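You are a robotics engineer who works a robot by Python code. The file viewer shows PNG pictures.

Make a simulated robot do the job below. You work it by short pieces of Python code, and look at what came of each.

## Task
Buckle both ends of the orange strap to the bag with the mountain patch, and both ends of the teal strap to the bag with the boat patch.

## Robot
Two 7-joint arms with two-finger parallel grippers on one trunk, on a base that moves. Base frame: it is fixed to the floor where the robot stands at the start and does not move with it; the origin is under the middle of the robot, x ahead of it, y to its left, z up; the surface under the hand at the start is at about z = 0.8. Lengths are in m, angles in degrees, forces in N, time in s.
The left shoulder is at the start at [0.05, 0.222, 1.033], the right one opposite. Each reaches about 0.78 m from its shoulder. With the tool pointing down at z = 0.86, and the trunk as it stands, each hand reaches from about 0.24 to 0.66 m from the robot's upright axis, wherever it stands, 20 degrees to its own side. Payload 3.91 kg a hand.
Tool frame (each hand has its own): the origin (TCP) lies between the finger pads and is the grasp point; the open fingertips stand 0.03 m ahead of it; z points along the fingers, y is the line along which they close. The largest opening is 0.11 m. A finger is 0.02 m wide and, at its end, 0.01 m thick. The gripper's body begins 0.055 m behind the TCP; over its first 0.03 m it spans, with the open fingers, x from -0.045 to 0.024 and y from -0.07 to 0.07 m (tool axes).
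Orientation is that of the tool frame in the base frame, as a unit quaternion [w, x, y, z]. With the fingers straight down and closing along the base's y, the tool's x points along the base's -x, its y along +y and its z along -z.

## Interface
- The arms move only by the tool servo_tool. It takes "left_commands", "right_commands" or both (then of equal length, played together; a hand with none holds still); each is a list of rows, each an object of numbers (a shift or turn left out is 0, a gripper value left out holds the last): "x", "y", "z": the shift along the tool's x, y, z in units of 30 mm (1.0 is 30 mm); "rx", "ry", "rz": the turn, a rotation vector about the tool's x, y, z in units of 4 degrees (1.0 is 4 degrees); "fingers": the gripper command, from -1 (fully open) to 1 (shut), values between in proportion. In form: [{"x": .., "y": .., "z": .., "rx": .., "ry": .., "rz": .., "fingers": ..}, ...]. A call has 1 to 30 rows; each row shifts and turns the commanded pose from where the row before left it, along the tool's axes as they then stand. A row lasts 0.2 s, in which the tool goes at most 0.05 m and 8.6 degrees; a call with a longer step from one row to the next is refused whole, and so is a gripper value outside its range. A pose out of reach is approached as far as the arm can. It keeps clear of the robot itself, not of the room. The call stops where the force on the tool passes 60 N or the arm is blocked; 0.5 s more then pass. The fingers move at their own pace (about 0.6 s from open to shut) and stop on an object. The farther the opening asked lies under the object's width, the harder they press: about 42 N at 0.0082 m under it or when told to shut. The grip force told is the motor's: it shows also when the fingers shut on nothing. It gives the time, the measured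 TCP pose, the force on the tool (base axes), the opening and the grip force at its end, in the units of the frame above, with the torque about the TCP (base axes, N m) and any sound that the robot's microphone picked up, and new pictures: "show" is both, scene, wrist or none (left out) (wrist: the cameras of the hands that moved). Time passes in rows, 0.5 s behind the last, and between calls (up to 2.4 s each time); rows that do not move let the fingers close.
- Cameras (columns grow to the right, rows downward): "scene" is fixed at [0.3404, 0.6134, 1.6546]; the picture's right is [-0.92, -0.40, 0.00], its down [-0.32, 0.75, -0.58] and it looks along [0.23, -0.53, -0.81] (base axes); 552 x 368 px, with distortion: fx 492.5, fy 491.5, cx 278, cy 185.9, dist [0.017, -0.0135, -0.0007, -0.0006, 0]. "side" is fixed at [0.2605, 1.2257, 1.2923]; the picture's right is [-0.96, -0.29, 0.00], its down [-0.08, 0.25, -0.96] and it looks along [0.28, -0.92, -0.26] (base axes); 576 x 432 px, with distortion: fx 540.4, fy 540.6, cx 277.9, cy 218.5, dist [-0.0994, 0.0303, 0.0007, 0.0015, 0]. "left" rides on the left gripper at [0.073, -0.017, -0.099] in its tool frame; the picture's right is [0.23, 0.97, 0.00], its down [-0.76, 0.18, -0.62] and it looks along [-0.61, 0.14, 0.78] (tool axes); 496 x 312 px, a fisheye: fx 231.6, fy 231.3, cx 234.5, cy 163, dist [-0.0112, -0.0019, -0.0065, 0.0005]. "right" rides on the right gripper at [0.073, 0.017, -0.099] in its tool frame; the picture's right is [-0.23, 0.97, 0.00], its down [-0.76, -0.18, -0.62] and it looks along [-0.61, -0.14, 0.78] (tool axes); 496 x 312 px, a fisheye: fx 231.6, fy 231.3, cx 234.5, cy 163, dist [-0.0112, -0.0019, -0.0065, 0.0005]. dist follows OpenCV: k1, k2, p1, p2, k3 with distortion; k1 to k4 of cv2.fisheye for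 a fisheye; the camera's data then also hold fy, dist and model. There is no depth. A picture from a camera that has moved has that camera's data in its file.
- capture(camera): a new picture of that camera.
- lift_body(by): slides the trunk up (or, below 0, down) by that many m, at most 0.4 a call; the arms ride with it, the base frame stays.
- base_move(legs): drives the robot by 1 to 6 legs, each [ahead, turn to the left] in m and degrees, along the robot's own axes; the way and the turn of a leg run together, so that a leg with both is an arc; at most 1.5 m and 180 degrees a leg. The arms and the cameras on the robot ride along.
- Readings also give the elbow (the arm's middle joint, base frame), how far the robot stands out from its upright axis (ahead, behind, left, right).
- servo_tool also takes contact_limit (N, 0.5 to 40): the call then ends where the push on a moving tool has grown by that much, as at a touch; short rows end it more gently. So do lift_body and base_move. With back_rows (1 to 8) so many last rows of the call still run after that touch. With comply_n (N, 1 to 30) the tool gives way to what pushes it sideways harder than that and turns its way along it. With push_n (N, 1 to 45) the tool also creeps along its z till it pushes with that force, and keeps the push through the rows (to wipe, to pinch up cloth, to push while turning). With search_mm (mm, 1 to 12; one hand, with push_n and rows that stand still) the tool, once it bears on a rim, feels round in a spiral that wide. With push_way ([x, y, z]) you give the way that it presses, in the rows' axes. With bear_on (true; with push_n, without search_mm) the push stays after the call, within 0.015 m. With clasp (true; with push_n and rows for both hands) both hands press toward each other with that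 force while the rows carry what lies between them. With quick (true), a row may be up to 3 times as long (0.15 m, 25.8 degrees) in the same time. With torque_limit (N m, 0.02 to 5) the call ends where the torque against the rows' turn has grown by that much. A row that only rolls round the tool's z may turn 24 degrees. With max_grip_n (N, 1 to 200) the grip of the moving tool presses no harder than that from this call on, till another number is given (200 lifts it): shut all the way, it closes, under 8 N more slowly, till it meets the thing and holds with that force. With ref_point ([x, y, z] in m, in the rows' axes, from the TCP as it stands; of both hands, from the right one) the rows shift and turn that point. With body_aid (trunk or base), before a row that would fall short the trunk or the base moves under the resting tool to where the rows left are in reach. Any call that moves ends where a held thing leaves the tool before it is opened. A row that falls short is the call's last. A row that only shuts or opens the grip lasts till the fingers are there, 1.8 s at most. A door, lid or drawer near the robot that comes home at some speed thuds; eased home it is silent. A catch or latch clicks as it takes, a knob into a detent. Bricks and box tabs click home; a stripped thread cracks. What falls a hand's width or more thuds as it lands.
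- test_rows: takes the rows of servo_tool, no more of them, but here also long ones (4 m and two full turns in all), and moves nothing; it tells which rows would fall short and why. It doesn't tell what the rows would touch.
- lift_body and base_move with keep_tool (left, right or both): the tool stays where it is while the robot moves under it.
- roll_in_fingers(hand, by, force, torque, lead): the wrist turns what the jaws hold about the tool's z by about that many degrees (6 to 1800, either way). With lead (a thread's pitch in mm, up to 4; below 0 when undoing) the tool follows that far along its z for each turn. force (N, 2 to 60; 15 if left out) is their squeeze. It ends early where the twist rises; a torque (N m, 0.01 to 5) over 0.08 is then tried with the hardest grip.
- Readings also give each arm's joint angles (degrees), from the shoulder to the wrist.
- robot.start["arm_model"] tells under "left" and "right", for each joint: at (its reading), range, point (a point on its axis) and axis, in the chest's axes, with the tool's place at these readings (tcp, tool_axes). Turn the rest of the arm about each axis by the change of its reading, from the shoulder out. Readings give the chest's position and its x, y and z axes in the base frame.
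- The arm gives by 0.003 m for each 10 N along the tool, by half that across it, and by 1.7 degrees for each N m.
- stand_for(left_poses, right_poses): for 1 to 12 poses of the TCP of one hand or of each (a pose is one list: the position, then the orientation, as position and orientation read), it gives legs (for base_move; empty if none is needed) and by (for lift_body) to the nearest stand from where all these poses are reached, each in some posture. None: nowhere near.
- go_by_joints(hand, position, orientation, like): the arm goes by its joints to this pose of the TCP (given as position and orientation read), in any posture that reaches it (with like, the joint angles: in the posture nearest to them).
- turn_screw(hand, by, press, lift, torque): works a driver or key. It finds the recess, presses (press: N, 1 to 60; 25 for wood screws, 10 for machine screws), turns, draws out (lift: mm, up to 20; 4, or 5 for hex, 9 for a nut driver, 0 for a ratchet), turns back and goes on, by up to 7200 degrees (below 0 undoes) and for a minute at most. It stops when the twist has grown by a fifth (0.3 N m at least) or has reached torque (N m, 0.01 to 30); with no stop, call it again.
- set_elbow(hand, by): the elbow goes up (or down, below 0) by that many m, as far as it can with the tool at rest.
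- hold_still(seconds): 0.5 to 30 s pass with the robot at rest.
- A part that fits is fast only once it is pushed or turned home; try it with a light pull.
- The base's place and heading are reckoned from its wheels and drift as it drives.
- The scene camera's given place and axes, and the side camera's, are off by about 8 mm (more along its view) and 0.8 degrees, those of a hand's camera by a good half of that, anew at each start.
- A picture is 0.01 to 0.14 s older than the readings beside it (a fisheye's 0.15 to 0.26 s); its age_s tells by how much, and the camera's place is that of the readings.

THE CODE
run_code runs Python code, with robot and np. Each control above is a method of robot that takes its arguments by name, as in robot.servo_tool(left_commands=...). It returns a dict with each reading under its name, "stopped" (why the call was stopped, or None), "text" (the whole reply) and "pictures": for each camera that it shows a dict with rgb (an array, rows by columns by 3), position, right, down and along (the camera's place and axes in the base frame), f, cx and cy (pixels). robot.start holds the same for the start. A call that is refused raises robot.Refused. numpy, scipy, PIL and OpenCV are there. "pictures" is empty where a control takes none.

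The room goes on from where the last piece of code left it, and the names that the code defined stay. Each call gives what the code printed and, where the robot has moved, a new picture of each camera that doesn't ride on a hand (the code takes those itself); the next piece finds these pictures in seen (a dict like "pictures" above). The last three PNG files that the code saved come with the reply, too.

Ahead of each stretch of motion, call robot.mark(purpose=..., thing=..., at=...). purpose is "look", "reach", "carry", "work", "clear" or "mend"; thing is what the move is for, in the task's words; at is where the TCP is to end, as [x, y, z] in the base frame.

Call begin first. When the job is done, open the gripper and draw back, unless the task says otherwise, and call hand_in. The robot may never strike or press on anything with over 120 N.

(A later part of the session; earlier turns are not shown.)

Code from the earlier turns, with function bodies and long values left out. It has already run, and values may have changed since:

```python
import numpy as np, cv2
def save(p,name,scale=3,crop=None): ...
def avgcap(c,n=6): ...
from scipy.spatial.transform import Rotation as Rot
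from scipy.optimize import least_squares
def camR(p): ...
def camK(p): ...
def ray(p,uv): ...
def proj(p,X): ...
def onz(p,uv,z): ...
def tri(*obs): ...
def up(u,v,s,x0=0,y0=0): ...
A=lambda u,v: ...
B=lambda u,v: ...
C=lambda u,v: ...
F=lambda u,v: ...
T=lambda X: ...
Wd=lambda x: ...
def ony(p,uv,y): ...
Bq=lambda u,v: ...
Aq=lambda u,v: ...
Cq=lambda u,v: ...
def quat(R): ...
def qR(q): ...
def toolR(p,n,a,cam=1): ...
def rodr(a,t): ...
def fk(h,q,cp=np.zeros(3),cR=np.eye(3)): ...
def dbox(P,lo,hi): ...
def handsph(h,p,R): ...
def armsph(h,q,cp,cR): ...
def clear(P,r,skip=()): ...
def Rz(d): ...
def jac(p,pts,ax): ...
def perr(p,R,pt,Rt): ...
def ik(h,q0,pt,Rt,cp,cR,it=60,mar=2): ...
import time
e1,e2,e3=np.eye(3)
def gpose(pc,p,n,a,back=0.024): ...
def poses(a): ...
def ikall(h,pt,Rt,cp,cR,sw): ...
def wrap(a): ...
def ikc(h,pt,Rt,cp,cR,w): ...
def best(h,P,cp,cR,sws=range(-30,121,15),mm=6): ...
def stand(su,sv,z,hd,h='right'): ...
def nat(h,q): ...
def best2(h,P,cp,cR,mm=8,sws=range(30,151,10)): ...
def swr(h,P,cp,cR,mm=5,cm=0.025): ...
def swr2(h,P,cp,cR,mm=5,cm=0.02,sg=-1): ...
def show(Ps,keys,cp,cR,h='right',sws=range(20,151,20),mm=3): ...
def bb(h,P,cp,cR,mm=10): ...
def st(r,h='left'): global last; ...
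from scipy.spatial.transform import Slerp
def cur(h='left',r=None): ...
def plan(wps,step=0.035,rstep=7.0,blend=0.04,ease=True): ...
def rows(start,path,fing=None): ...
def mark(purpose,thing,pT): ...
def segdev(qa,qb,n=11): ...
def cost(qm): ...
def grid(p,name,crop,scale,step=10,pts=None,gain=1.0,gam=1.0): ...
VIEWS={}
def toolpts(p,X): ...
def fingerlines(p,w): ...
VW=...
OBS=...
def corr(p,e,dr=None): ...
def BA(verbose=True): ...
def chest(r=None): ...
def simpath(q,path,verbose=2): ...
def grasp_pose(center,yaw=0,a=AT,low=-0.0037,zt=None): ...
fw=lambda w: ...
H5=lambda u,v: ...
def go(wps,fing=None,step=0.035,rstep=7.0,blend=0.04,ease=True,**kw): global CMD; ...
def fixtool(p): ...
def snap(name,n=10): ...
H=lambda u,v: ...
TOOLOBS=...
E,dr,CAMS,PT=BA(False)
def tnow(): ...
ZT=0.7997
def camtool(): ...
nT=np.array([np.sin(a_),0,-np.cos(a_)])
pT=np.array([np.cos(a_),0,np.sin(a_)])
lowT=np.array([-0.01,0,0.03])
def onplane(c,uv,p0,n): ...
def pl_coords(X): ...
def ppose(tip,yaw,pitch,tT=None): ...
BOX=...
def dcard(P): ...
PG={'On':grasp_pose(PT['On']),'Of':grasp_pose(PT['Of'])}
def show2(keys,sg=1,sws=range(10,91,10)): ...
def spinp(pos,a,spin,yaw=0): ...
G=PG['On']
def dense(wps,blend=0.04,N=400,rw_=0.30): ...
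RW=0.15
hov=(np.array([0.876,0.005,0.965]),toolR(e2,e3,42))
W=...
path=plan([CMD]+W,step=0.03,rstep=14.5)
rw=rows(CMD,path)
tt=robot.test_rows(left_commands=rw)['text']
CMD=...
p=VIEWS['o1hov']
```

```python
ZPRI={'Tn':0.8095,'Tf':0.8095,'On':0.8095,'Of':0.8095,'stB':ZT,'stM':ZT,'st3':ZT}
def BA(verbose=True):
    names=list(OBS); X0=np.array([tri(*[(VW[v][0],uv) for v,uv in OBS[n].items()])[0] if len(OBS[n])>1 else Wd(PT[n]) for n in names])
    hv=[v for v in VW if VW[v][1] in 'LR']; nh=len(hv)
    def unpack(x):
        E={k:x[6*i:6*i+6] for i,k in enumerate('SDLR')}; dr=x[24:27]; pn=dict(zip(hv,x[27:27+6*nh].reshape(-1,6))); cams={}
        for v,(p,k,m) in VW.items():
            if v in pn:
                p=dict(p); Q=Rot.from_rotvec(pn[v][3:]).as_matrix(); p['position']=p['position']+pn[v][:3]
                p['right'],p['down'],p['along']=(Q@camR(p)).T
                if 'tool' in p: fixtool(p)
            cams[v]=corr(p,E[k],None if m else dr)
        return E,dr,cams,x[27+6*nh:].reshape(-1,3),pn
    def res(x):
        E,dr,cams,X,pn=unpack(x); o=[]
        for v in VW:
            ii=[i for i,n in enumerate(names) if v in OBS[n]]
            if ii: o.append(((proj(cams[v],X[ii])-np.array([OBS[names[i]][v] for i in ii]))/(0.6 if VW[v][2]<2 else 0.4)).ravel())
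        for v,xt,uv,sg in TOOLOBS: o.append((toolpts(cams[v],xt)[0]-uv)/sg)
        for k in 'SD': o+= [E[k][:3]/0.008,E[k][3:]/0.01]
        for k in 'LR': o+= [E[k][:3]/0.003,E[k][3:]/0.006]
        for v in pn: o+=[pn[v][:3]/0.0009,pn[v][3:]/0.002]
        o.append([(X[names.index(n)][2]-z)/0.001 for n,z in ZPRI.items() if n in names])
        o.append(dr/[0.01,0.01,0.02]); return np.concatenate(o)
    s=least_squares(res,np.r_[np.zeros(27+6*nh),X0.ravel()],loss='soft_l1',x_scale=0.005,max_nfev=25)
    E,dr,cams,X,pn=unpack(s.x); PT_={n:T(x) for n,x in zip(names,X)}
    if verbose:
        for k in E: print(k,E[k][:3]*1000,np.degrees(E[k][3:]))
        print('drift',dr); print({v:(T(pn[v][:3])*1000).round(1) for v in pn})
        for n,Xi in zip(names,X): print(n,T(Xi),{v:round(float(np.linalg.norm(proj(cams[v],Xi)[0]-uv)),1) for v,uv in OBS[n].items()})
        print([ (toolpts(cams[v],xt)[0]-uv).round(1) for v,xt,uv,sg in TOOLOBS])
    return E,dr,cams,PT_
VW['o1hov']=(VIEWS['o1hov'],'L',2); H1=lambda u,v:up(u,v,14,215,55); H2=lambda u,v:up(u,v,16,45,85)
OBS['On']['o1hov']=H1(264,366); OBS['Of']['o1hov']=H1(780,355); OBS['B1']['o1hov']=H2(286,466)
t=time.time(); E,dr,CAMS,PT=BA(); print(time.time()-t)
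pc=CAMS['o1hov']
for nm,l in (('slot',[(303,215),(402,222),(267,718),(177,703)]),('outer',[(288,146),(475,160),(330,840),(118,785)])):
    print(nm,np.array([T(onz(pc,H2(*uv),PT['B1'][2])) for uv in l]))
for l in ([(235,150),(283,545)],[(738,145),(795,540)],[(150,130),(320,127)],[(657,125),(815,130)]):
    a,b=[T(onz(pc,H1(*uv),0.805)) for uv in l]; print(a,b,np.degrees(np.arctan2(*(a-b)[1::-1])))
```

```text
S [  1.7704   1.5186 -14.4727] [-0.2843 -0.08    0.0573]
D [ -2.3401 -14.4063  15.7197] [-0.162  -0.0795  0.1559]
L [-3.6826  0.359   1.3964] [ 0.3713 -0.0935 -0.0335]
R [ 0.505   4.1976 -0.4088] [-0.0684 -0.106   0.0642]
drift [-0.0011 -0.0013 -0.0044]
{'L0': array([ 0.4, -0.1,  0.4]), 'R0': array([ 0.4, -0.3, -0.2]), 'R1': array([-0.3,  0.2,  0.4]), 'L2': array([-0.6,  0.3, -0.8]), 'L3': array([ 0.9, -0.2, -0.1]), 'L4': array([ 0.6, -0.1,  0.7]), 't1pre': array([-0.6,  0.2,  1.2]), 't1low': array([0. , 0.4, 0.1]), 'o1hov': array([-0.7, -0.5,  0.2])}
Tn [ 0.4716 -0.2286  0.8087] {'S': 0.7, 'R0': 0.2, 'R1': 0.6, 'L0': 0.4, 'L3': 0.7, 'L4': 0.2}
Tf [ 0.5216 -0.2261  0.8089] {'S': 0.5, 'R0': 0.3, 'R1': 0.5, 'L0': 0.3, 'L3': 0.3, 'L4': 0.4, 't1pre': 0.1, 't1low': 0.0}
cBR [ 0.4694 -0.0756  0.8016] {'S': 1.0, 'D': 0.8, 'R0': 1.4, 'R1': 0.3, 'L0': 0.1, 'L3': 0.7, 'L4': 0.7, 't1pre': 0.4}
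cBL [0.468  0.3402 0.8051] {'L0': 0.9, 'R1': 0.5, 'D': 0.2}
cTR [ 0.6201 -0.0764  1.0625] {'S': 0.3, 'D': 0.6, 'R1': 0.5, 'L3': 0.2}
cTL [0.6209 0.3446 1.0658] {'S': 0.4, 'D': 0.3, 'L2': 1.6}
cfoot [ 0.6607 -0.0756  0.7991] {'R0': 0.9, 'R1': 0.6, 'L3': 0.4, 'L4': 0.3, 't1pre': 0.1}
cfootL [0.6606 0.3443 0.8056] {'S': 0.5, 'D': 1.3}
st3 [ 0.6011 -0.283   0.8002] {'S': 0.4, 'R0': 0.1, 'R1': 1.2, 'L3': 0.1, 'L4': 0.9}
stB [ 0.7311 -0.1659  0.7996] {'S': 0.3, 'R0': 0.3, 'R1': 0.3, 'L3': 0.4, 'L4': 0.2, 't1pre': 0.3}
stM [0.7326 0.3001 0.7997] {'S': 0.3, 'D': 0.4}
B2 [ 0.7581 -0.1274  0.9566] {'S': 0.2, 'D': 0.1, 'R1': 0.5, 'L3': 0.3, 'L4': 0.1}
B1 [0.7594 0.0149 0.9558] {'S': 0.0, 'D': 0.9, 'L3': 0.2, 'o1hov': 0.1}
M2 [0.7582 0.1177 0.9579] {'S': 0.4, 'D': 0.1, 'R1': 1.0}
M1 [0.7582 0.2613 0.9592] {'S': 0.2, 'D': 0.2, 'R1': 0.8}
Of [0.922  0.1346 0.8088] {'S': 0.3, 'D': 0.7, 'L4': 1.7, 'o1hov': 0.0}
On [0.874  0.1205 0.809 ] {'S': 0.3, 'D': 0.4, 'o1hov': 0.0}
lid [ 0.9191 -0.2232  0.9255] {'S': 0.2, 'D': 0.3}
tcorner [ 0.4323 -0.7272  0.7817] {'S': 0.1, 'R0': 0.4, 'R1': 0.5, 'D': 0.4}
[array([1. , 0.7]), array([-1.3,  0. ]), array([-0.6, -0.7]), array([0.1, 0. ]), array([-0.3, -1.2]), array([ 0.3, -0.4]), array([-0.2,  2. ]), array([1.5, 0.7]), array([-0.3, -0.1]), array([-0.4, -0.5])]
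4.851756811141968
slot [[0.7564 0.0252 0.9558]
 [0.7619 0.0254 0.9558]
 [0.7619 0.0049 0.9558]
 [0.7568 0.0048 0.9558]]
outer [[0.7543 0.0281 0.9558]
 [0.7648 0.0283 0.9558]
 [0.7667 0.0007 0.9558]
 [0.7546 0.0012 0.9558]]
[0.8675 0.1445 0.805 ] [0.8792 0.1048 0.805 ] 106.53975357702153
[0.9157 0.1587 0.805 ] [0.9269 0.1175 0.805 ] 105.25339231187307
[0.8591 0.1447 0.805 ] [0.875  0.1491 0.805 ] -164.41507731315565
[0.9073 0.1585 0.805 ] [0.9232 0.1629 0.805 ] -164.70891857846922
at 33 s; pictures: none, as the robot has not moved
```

```python
Sx,Dx=CAMS['S'],CAMS['D']
def plane(c,uv1,uv2):
    o,a=ray(c,uv1);_,b=ray(c,uv2);n=np.cross(a,b);return o,n/np.linalg.norm(n)
o1,n1=plane(Dx,F(0,712),F(757,360))
for uv in (F(2,383),F(150,190),F(285,3)): print('wall line',T(onplane(Sx,uv,o1,n1)))
for uv in (F(975,100),F(950,525)): print('far edge',T(onz(CAMS['o1hov'],uv,ZT)))
cp,cR=chest()
PG['On']=grasp_pose(PT['On'],15.5); G=PG['On']
PG['pre']=(G[0]-0.03*G[1][:,2]+[0,0,0.025],G[1])
for a in (42,46,50): PG['Of%d'%a]=grasp_pose(PT['Of'],15,a=a)
show2(('pre','On','Of42','Of46','Of50'),sws=range(20,81,10))
path=plan([CMD,PG['pre']],step=0.03); qs=simpath(last['left_joint angles'],path,1)
```

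```text
wall line [1.0198 0.1146 1.0456]
wall line [ 1.0197 -0.053   1.0434]
wall line [ 1.0289 -0.2609  1.0365]
far edge [1.0072 0.2607 0.7997]
far edge [1.01   0.0223 0.7997]
pre [0.8856 0.0788 0.8719]
   40 [  90.   69. -144.   61.  -89.   86.  150.] 3 0.079 card elb [0.734 0.031 1.19 ]
   50 [  79.   73. -125.   61.  -97.   91.  150.] 22 0.07 card elb [0.728 0.047 1.175]
   60 [  63.   74. -101.   61. -106.   96.  149.] 19 0.058 card elb [0.721 0.061 1.158]
   70 [  44.   74.  -74.   61. -115.  101.  147.] 14 0.043 card elb [0.713 0.071 1.139]
   80 [  29.   72.  -51.   61. -124.  106.  145.] 9 0.026 card elb [0.704 0.077 1.119]
On [0.8794 0.101  0.8276]
   30 [  79.   66. -143.   55.  -83.   78.  149.] 4 0.063 card elb [0.734 0.018 1.165]
   40 [  70.   69. -127.   55.  -92.   83.  149.] 20 0.057 card elb [0.729 0.035 1.154]
   50 [  59.   71. -107.   55. -101.   87.  149.] 23 0.046 card elb [0.722 0.049 1.142]
   60 [  45.   71.  -85.   55. -110.   92.  148.] 23 0.034 card elb [0.714 0.061 1.127]
   70 [  32.   70.  -63.   55. -118.   96.  146.] 19 0.02 card elb [0.705 0.069 1.111]
   80 [  21.   67.  -45.   55. -128.  100.  143.] 15 0.006 card elb [0.696 0.075 1.094]
Of42 [0.9262 0.1188 0.8297]
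   30 [  70.   65. -135.   38.  -77.   74.  134.] 12 0.052 card elb [0.731 0.018 1.147]
   40 [  64.   67. -120.   38.  -86.   77.  134.] 27 0.046 card elb [0.727 0.028 1.14 ]
   50 [  56.   68. -103.   38.  -96.   80.  134.] 35 0.039 card elb [0.723 0.037 1.131]
   60 [  48.   68.  -86.   38. -105.   83.  133.] 32 0.031 card elb [0.718 0.045 1.121]
   70 [  40.   67.  -68.   38. -114.   86.  132.] 29 0.022 card elb [0.712 0.05  1.11 ]
   80 [  33.   66.  -53.   38. -124.   89.  131.] 26 0.012 card elb [0.707 0.053 1.099]
Of46 [0.9267 0.1169 0.8287]
   20 [  69.   60. -144.   33.  -69.   74.  132.] 3 0.044 card elb [ 0.732 -0.005  1.135]
   30 [  66.   62. -131.   33.  -79.   77.  133.] 16 0.041 card elb [0.73  0.005 1.131]
   40 [  61.   63. -117.   33.  -88.   80.  133.] 30 0.036 card elb [0.727 0.014 1.125]
   50 [  55.   64. -102.   33.  -98.   83.  133.] 31 0.03 card elb [0.723 0.021 1.118]
   60 [  49.   64.  -87.   33. -107.   85.  133.] 30 0.023 card elb [0.719 0.027 1.11 ]
   70 [  42.   64.  -72.   33. -117.   88.  131.] 27 0.016 card elb [0.714 0.032 1.101]
   80 [  37.   62.  -57.   33. -126.   90.  130.] 25 0.008 card elb [0.71  0.034 1.092]
Of50 [0.9272 0.115  0.8276]
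   20 [  63.   56. -139.   25.  -71.   78.  131.] 8 0.028 card elb [ 0.727 -0.018  1.114]
   30 [  60.   57. -127.   25.  -81.   80.  131.] 20 0.026 card elb [ 0.726 -0.011  1.111]
   40 [  57.   58. -114.   25.  -90.   83.  131.] 23 0.022 card elb [ 0.724 -0.004  1.107]
   50 [  53.   59. -101.   25. -100.   85.  131.] 23 0.018 card elb [0.721 0.001 1.102]
   60 [  49.   59.  -88.   25. -110.   87.  131.] 23 0.013 card elb [0.718 0.005 1.096]
   70 [  45.   59.  -74.   25. -120.   89.  130.] 23 0.008 card elb [0.715 0.009 1.09 ]
   80 [  41.   58.  -61.   25. -129.   91.  128.] 23 0.003 card elb [0.711 0.011 1.083]
0 [0.877 0.014 0.953] [ 110.   81. -135.   85. -107.  102.  149.] err 0.0000 clr 0.063 wall arm 0.094 card elb [0.715 0.086 1.214]
1 [0.88  0.033 0.93 ] [ 105.   79. -137.   80. -104.   98.  151.] err 0.0000 clr 0.054 wall arm 0.093 card elb [0.719 0.076 1.211]
2 [0.882 0.051 0.907] [  99.   76. -139.   73. -100.   93.  152.] err 0.0000 clr 0.043 wall arm 0.089 card elb [0.725 0.062 1.206]
3 [0.884 0.07  0.884] [  92.   72. -140.   66.  -94.   89.  151.] err 0.0001 clr 0.031 wall arm 0.083 card elb [0.73  0.045 1.195]
4 [0.886 0.079 0.872] [  88.   70. -140.   61.  -91.   87.  151.] err 0.0000 clr 0.026 wall arm 0.077 card elb [0.733 0.035 1.187]
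at 33 s; pictures: none, as the robot has not moved
```

```python
BOX['wall']=([1.02,-2,0],[1.2,2,2])
def armclr():
    cp,cR=chest(); P_,r_=armsph('left',last['left_joint angles'],cp,cR); print(' clearance arm',clear(P_[:20],r_[:20]),'hand',clear(P_[20:],r_[20:]))
mark('reach','orange strap, first plug',G[0])
pre=(G[0]-0.012*G[1][:,2]+[0,0,0.02],G[1])
r=go([pre],step=0.03); armclr()
p=snap('o1pre'); pc=corr(p,E['L'])
grid(pc,'b.png',(170,70,300,180),10,pts=[proj(pc,Wd(PT[k])) for k in('On','Of')],gam=0.8); save(p,'a.png',3)
```

```text
t 34.2 stopped None
 pos(T) [0.8823 0.0911 0.8546] F(T) [ 0.6 -0.2  0.6] tq [-0.04  0.03  0.05] w 0.0379 g 0.0
 q [72.1, 72.4, -120.5, 59.1, -97.6, 88.4, 150.0] elbow(T) [0.7277 0.0482 1.1636] chest(T) [ 0.2375 -0.1364  1.2075] base [0.2555, -0.091, -42.8]
  > left joints allow a turn about the tool's z of: [320.0, -20.0]
  > stops so far: 1
 err mm/deg [-0.4  1.   0.8  0.   0.2  0. ]
 clearance arm (np.float64(0.04518007199608524), 'wall') hand (np.float64(0.05136611585823751), 'stands')
left std 4.748624826954502
o1pre tool(T) [0.8801 0.0915 0.8552] vs cmd [ 1.8  0.6  0.2 -0.   0.2 -0.1]
at 34 s; pictures: scene, side, b.png, a.png
```

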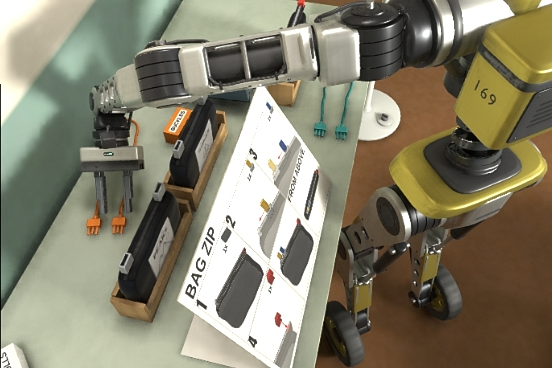

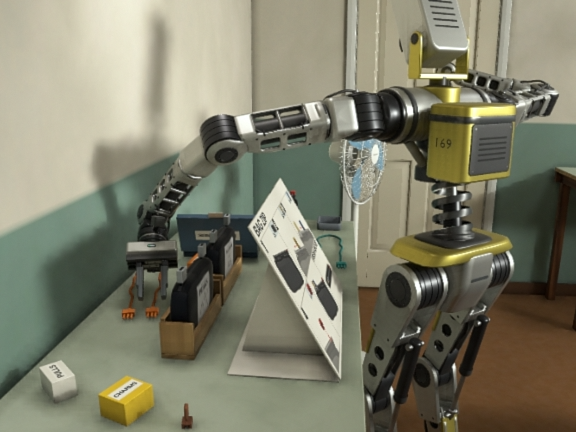

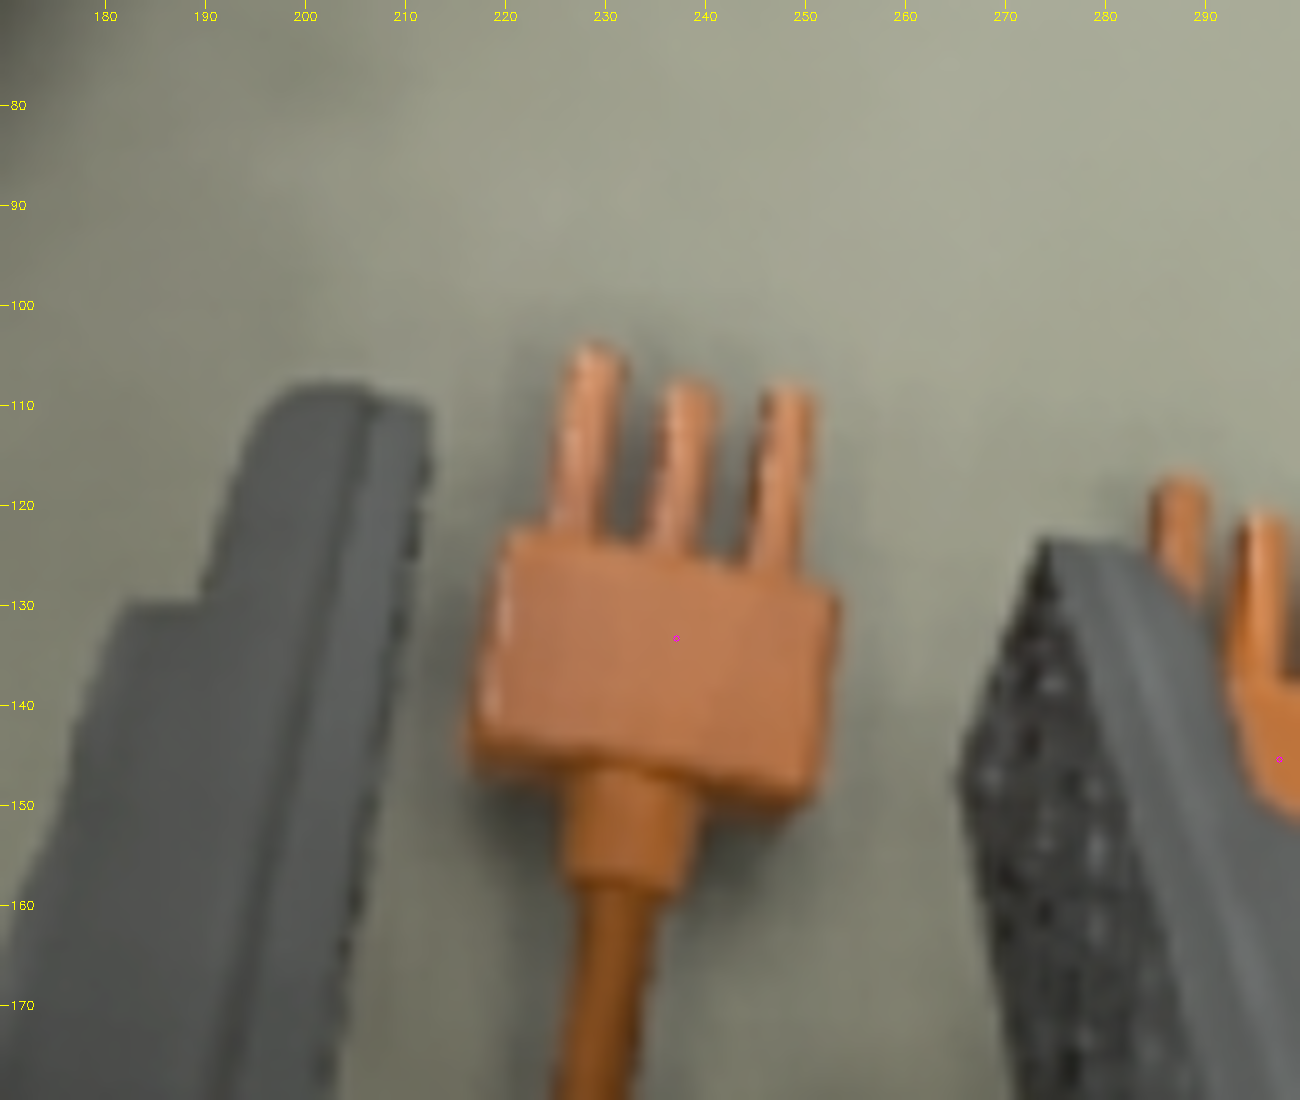

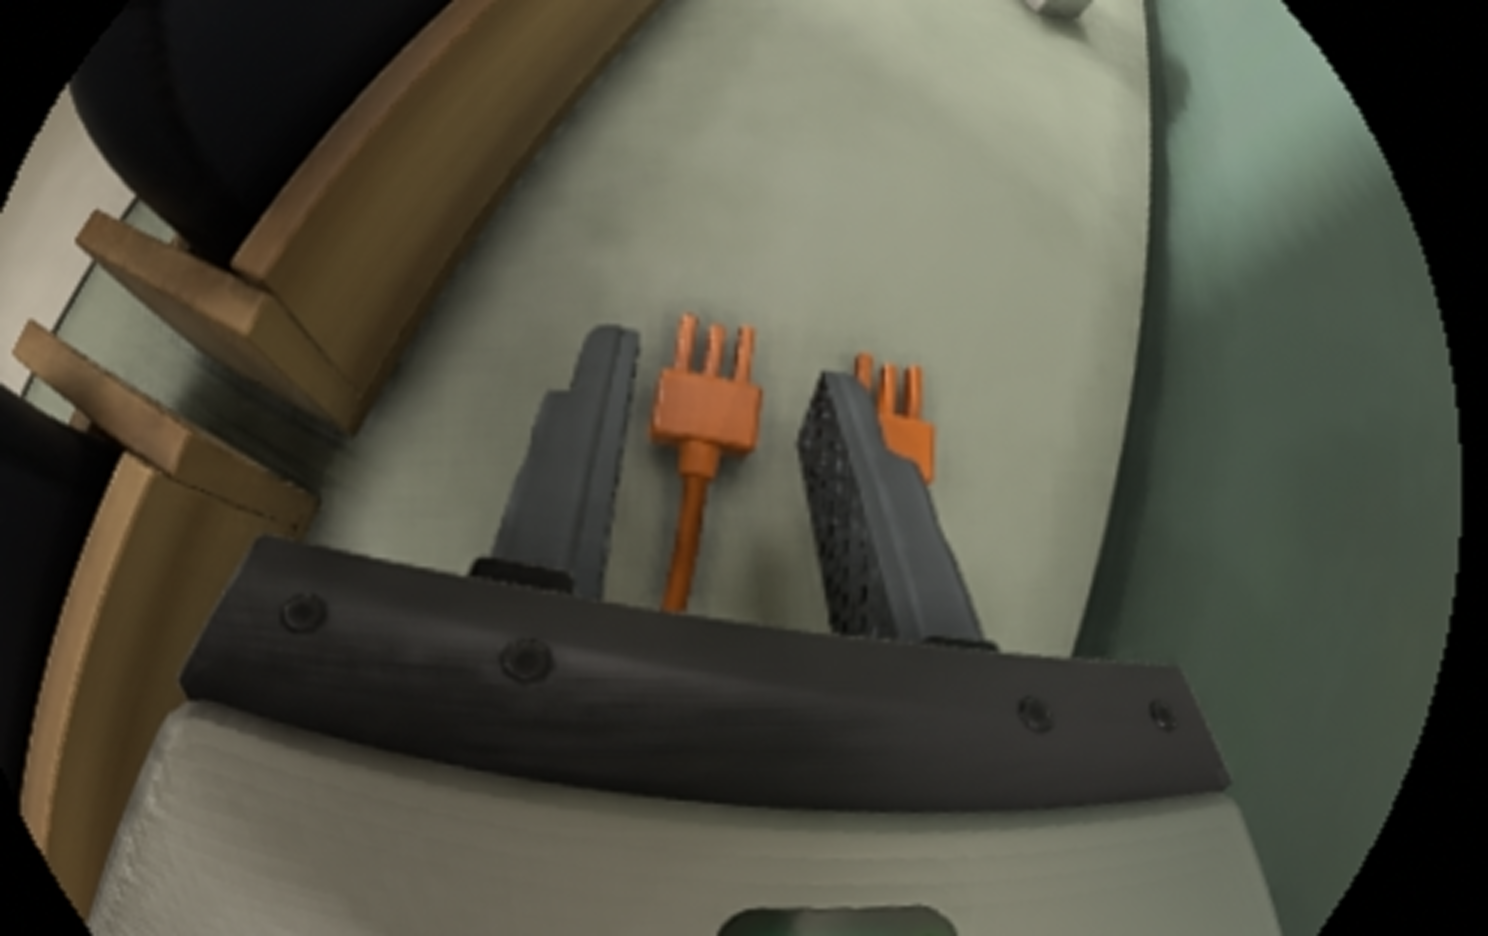

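```python
ct=camtool(); H=lambda u,v:up(u,v,10,170,70)
ref=np.array([pl_coords(onplane(ct,H(*uv),lowT+0.0098*nT,nT)) for uv in [(522,473),(920,555),(893,802),(476,735)]]); print(ref.round(1),ref.mean(0))
YB=ref.mean(0)[1]/1000
def camat(pose):
    q=dict(camtool()); p_,R_=pose; M=R_@camR(q); q['position']=p_+R_@q['position']; q['right'],q['down'],q['along']=M.T; return q   # table frame
def plug_on_table(pose,corn,axis):
    c=camat(pose); cs=np.array([onz(c,uv,ZT+0.0098) for uv in corn]); a,b=[onz(c,uv,ZT+0.005) for uv in axis]
    ce=cs.mean(0)-YB*pose[1][:,1]; wv=cs[1]-cs[0]+cs[2]-cs[3]
    y1=np.degrees(np.arctan2(wv[1],wv[0])); y2=np.degrees(np.arctan2(*(a-b)[1::-1]))-90
    print('centre',ce,'w',np.linalg.norm(wv)/2,'yaw',y1,y2); return ce,(y1+y2)/2
ce,yw=plug_on_table(CMD,[H(*uv) for uv in [(503,523),(843,592),(816,797),(466,737)]],[H(692,380),H(620,885)])
G=grasp_pose(ce,15.5,low=-0.0033); print(G[0])
def touch(G,start=0.004):
    global CMD
    # G is 1 mm above the table
    go([(G[0]+[0,0,start],G[1])],step=0.012,ease=False)
    path=[(CMD[0]-[0,0,d],G[1]) for d in np.arange(1,9)*0.001]
    r=robot.servo_tool(left_commands=rows(CMD,path),contact_limit=2.5); st(r)
    return r
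r=touch(G,0.003)
p=snap('o1touch'); grid(p,'b.png',(170,70,300,180),10,gam=0.8)
```

```text
[[ 11.4 -13.4   9.8]
 [ 11.5  12.7   9.8]
 [ -5.3  12.9   9.8]
 [ -6.1 -13.3   9.8]] [ 2.8801 -0.2791  9.8   ]
centre [0.8755 0.1188 0.8095] w 0.026625351093454586 yaw 16.130110137858022 16.284592841754247
[0.8808 0.0997 0.8276]
t 35.1 stopped None
 pos(T) [0.8808 0.1002 0.8289] F(T) [-0.9 -0.7 -0.1] tq [0.   0.01 0.  ] w 0.0379 g 0.1
 q [66.9, 69.5, -120.6, 54.4, -94.8, 84.1, 149.2] elbow(T) [0.7275 0.0379 1.1506] chest(T) [ 0.2374 -0.1361  1.2075] base [0.2555, -0.0909, -42.8]
  > left joints allow a turn about the tool's z of: [320.0, -20.0]
  > stops so far: 1
 err mm/deg [ 0.  -0.5  1.7 -0.   0.2  0.1]
t 36.7 stopped stopped in row 5 (left hand): the force on the tool changed by as much as was asked; the commanded pose now lies on the row's line, as far along as the tool got
 pos(T) [0.8815 0.1003 0.8269] F(T) [-0.8  0.  -0.3] tq [-0.02 -0.03  0.  ] w 0.0379 g 0.3
 q [66.4, 69.1, -120.6, 54.0, -94.6, 83.7, 149.1] elbow(T) [0.7251 0.0358 1.1514] chest(T) [ 0.2373 -0.1361  1.2075] base [0.2555, -0.0909, -42.8]
  > left joints allow a turn about the tool's z of: [320.0, -20.0]
  > stops so far: 1
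  > stopped in row 5 (left hand): the force on the tool changed by as much as was asked; the commanded pose now lies on the row's line, as far along as the tool got
left std 2.8709444131479627
o1touch tool(T) [0.8793 0.0996 0.8267] vs cmd [1.6 0.1 3.9 0.1 0.2 0.1]
at 37 s; pictures: scene, side, b.png
```

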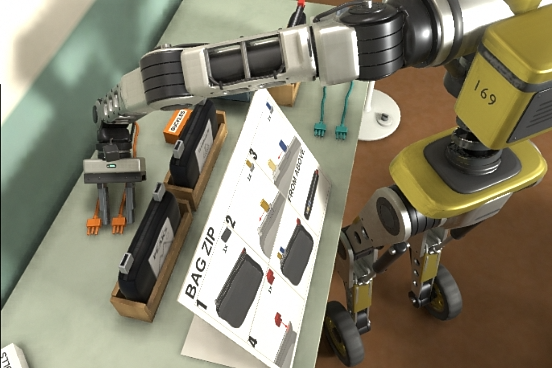

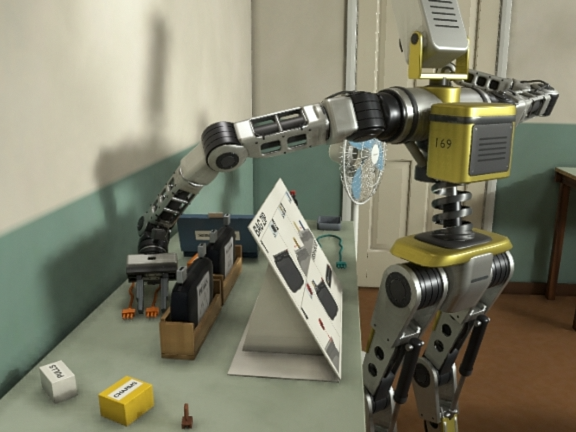

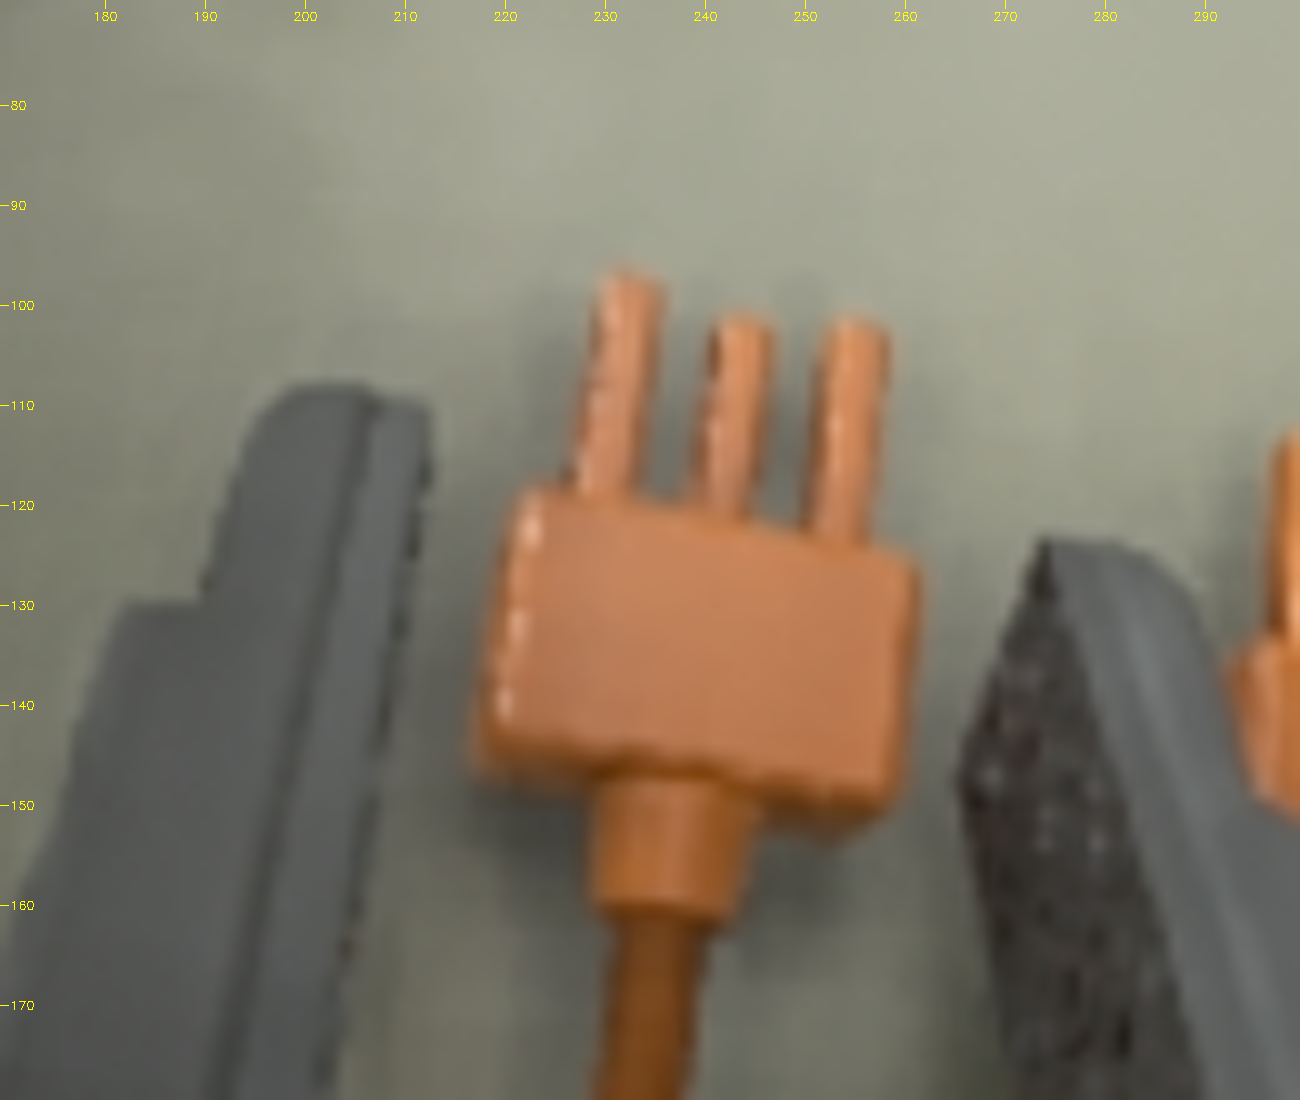

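```python
CMD=(np.r_[G[0][:2],0.8269],G[1])
r=robot.servo_tool(left_commands=[{'fingers':1.0}]); st(r)
p=snap('o1grip',16); grid(p,'b.png',(170,70,300,180),10,gam=0.8)
tipT=lowT+0.0297*pT+0.005*nT
print(CMD[0]+CMD[1]@tipT)
RW=0.25
M1=PT['M1']
W=[ppose([0.865,0.15,0.86],12,10),ppose([0.84,0.19,0.93],-25,45),ppose([0.795,0.24,0.99],-68,76),ppose([M1[0],M1[1],M1[2]+0.03],-90,90)]
path=plan([CMD]+W,step=0.03,rstep=7.5); print(len(path))
qs=simpath(last['left_joint angles'],path,1)
rw=rows(CMD,path); print(robot.test_rows(left_commands=rw)['text'])
```

```text
t 37.2 stopped None
 pos(T) [0.8815 0.1003 0.8268] F(T) [0.4 0.4 0.2] tq [ 0.01 -0.02 -0.01] w 0.0256 g 42.5
 q [66.5, 69.2, -120.6, 54.0, -94.6, 83.7, 149.1] elbow(T) [0.726  0.0395 1.1498] chest(T) [ 0.2373 -0.136   1.2075] base [0.2555, -0.0909, -42.8]
  > left joints allow a turn about the tool's z of: [320.0, -20.0]
  > stops so far: 1
left std 3.8057625253219642
o1grip tool(T) [0.8793 0.0997 0.8267] vs cmd [1.6 0.  0.2 0.1 0.2 0.1]
[0.8685 0.1442 0.805 ]
20
0 [0.879 0.102 0.842] [  70.   74. -120.   60.  -97.   84.  150.] err 0.0000 clr 0.044 stands arm 0.063 card elb [0.723 0.057 1.165]
1 [0.875 0.107 0.871] [  78.   83. -119.   71. -102.   86.  149.] err 0.0000 clr 0.045 bagB arm 0.077 card elb [0.708 0.098 1.187]
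2 [0.87  0.116 0.896] [  83.   93. -116.   80. -107.   87.  143.] err 0.0000 clr 0.046 bagB arm 0.084 card elb [0.683 0.138 1.199]
3 [0.864 0.125 0.911] [  86.  100. -113.   86. -109.   86.  136.] err 0.0001 clr 0.046 M2 arm 0.080 card elb [0.658 0.167 1.202]
4 [0.858 0.135 0.925] [  87.  107. -110.   90. -110.   85.  127.] err 0.0000 clr 0.044 M2 arm 0.077 card elb [0.634 0.189 1.204]
5 [0.851 0.145 0.938] [  89.  113. -107.   93. -108.   84.  118.] err 0.0000 clr 0.048 M2 arm 0.077 card elb [0.61  0.207 1.204]
6 [0.845 0.154 0.951] [  90.  118. -104.   94. -105.   83.  108.] err 0.0000 clr 0.057 M2 arm 0.075 card elb [0.587 0.221 1.204]
7 [0.839 0.164 0.964] [  91.  122. -101.   94. -102.   83.   97.] err 0.0000 clr 0.071 M2 arm 0.075 card elb [0.567 0.23  1.202]
8 [0.834 0.174 0.976] [ 92. 125. -98.  92. -97.  84.  86.] err 0.0000 clr 0.076 card arm 0.076 card elb [0.554 0.236 1.2  ]
9 [0.829 0.184 0.987] [ 92. 126. -96.  89. -92.  87.  75.] err 0.0000 clr 0.079 card arm 0.079 card elb [0.55  0.238 1.2  ]
10 [0.825 0.194 0.996] [ 92. 125. -95.  84. -89.  91.  65.] err 0.0000 clr 0.082 card arm 0.082 card elb [0.553 0.237 1.201]
11 [0.821 0.204 1.004] [ 92. 124. -93.  79. -86.  95.  55.] err 0.0000 clr 0.085 card arm 0.085 card elb [0.558 0.234 1.202]
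12 [0.817 0.214 1.013] [ 91. 123. -92.  73. -83. 100.  45.] err 0.0000 clr 0.088 card arm 0.088 card elb [0.566 0.231 1.204]
13 [0.813 0.224 1.022] [ 90. 121. -91.  67. -82. 105.  35.] err 0.0000 clr 0.087 card arm 0.087 card elb [0.575 0.227 1.207]
14 [0.809 0.233 1.031] [ 89. 118. -90.  61. -81. 110.  26.] err 0.0000 clr 0.086 wall arm 0.087 card elb [0.586 0.221 1.21 ]
15 [0.804 0.242 1.037] [ 87. 116. -90.  56. -82. 114.  16.] err 0.0000 clr 0.080 wall arm 0.088 card elb [0.598 0.214 1.213]
16 [0.798 0.249 1.039] [ 78. 113. -90.  52. -76. 114.   7.] err 0.0000 clr 0.075 wall arm 0.102 card elb [0.609 0.206 1.228]
17 [0.791 0.254 1.037] [ 70. 112. -91.  50. -73. 114.  -1.] err 0.0000 clr 0.074 wall arm 0.112 card elb [0.619 0.198 1.239]
18 [0.784 0.259 1.036] [ 63. 110. -91.  49. -71. 114.  -9.] err 0.0000 clr 0.074 wall arm 0.118 card elb [0.628 0.191 1.245]
19 [0.78  0.261 1.035] [ 60. 109. -91.  49. -70. 114. -12.] err 0.0000 clr 0.072 wall arm 0.121 card elb [0.631 0.188 1.247]
every row is in reach
at 37 s; pictures: scene, side, b.png
```

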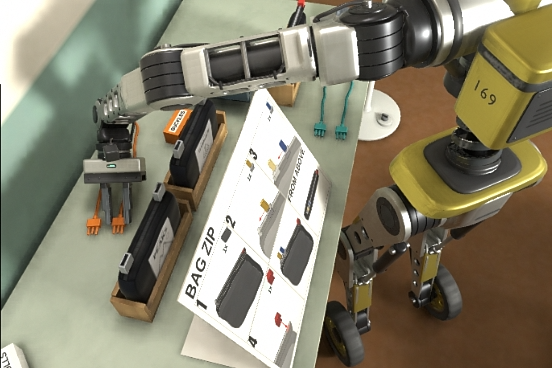

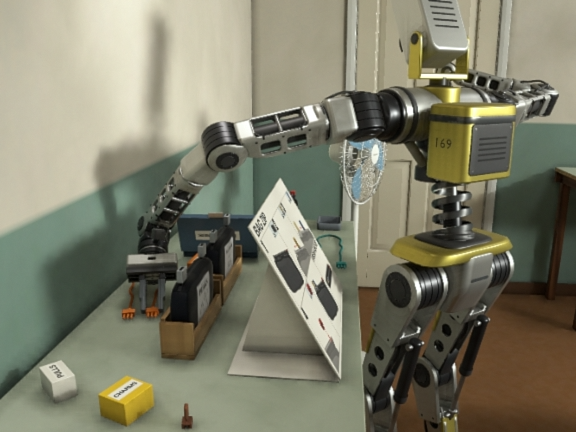

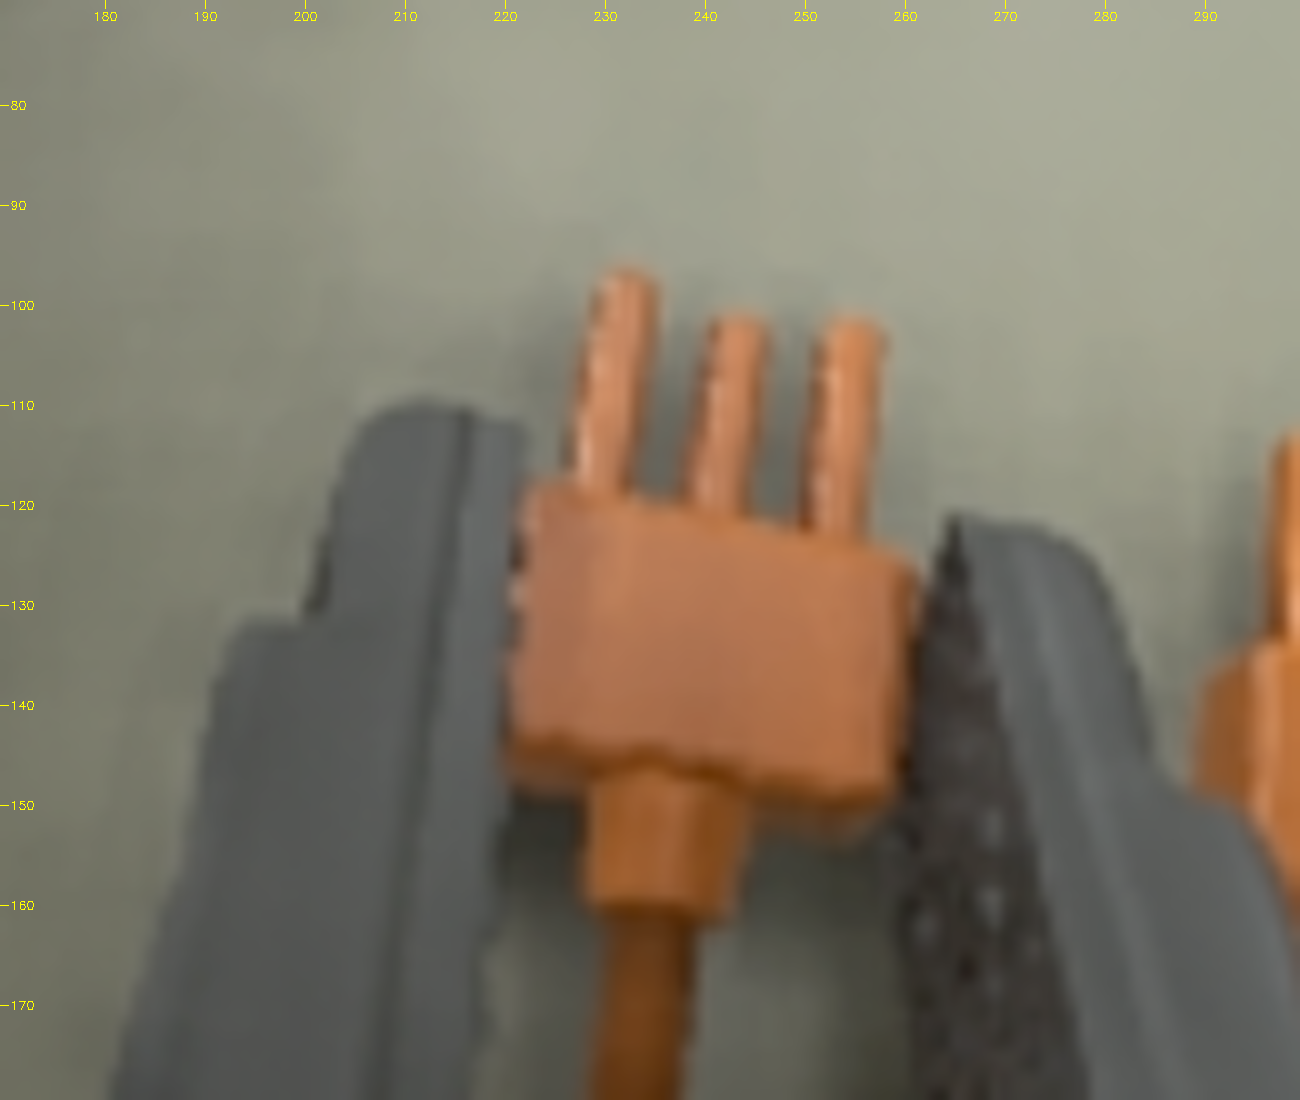

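```python
W=[ppose([0.866,0.15,0.86],14,14),ppose([0.85,0.18,0.93],-5,52),ppose([0.80,0.235,0.985],-58,82),ppose([M1[0],M1[1],M1[2]+0.028],-90,90)]
path=plan([CMD]+W,step=0.03,rstep=7.5); print(len(path))
qs=simpath(last['left_joint angles'],path,2)
rw=rows(CMD,path); tt=robot.test_rows(left_commands=rw)['text']; print(tt)
Dbg=avgcap('side',4); Sbg=avgcap('scene',4)
if tt.startswith('every'):
    mark('carry','orange strap, first plug, to the bag with the mountain patch',ppose([M1[0],M1[1],M1[2]-0.018],-90,90)[0])
    r=robot.servo_tool(left_commands=rw); st(r); CMD=W[-1] if not r['stopped'] else cur(); armclr()
    p=snap('m1a',16); save(p,'a.png',3)
    Da=avgcap('side',6); grid(Da,'b.png',(150,215,215,295),14)
    grid(p,'c.png',(200,30,290,160),9,gam=0.8)
```

```text
22
0 [0.88  0.102 0.841] [  70.   74. -120.   60.  -97.   84.  149.] err 0.0000 clr 0.045 stands arm 0.063 card elb [0.723 0.058 1.165]
2 [0.874 0.115 0.894] [  83.   93. -115.   77. -104.   86.  144.] err 0.0001 clr 0.052 bagB arm 0.084 card elb [0.684 0.137 1.199]
4 [0.865 0.134 0.927] [  88.  107. -108.   85. -103.   84.  131.] err 0.0000 clr 0.055 M2 arm 0.078 card elb [0.635 0.188 1.204]
6 [0.856 0.154 0.957] [  92.  117. -102.   87.  -97.   83.  114.] err 0.0000 clr 0.071 M2 arm 0.076 card elb [0.592 0.218 1.2  ]
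8 [0.847 0.173 0.982] [ 95. 122. -98.  82. -88.  87.  95.] err 0.0000 clr 0.074 card arm 0.074 card elb [0.568 0.23  1.194]
10 [0.838 0.191 0.996] [ 95. 121. -96.  74. -83.  94.  75.] err 0.0000 clr 0.075 card arm 0.075 card elb [0.572 0.228 1.193]
12 [0.83  0.209 1.009] [ 95. 119. -94.  64. -79. 102.  56.] err 0.0000 clr 0.073 card arm 0.073 card elb [0.585 0.222 1.195]
14 [0.821 0.226 1.022] [ 94. 114. -94.  52. -78. 111.  37.] err 0.0000 clr 0.073 card arm 0.073 card elb [0.604 0.21  1.199]
16 [0.811 0.242 1.032] [ 78. 109. -94.  41. -68. 114.  16.] err 0.0001 clr 0.076 wall arm 0.096 card elb [0.628 0.193 1.223]
18 [0.798 0.251 1.034] [ 64. 107. -93.  41. -64. 114.   1.] err 0.0000 clr 0.070 wall arm 0.111 card elb [0.637 0.184 1.237]
20 [0.784 0.259 1.033] [ 59. 109. -92.  47. -68. 114. -10.] err 0.0000 clr 0.071 wall arm 0.119 card elb [0.634 0.186 1.246]
21 [0.78  0.261 1.033] [ 59. 109. -91.  49. -69. 113. -12.] err 0.0000 clr 0.072 wall arm 0.121 card elb [0.632 0.187 1.248]
every row is in reach
side std 0.6031245585595512
scene std 0.6175632494277825
t 39.0 stopped stopped in row 7 (left hand): the held thing left the tool; the commanded pose is now the measured one
 pos(T) [0.8645 0.1372 0.9345] F(T) [ 0.4 -0.1  0. ] tq [ 0.01 -0.    0.  ] w 0.0 g 32.0
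 q [85.5, 109.6, -104.4, 86.5, -100.9, 82.7, 126.3] elbow(T) [0.6242 0.1956 1.2082] chest(T) [ 0.2385 -0.136   1.2063] base [0.2557, -0.091, -42.7]
  > left joints allow a turn about the tool's z of: [300.0, -40.0]
  > stops so far: 1
  > stopped in row 7 (left hand): the held thing left the tool; the commanded pose is now the measured one
 clearance arm (np.float64(0.08076084924727348), 'card') hand (np.float64(0.0595634023752612), 'M2')
left std 2.5787416079250507
m1a tool(T) [0.863  0.1381 0.9352] vs cmd [ 1.5 -0.9 -0.7 -0.2 -0.   0. ]
side std 0.6633523868165122
at 39 s; pictures: scene, side, a.png, b.png, c.png
```

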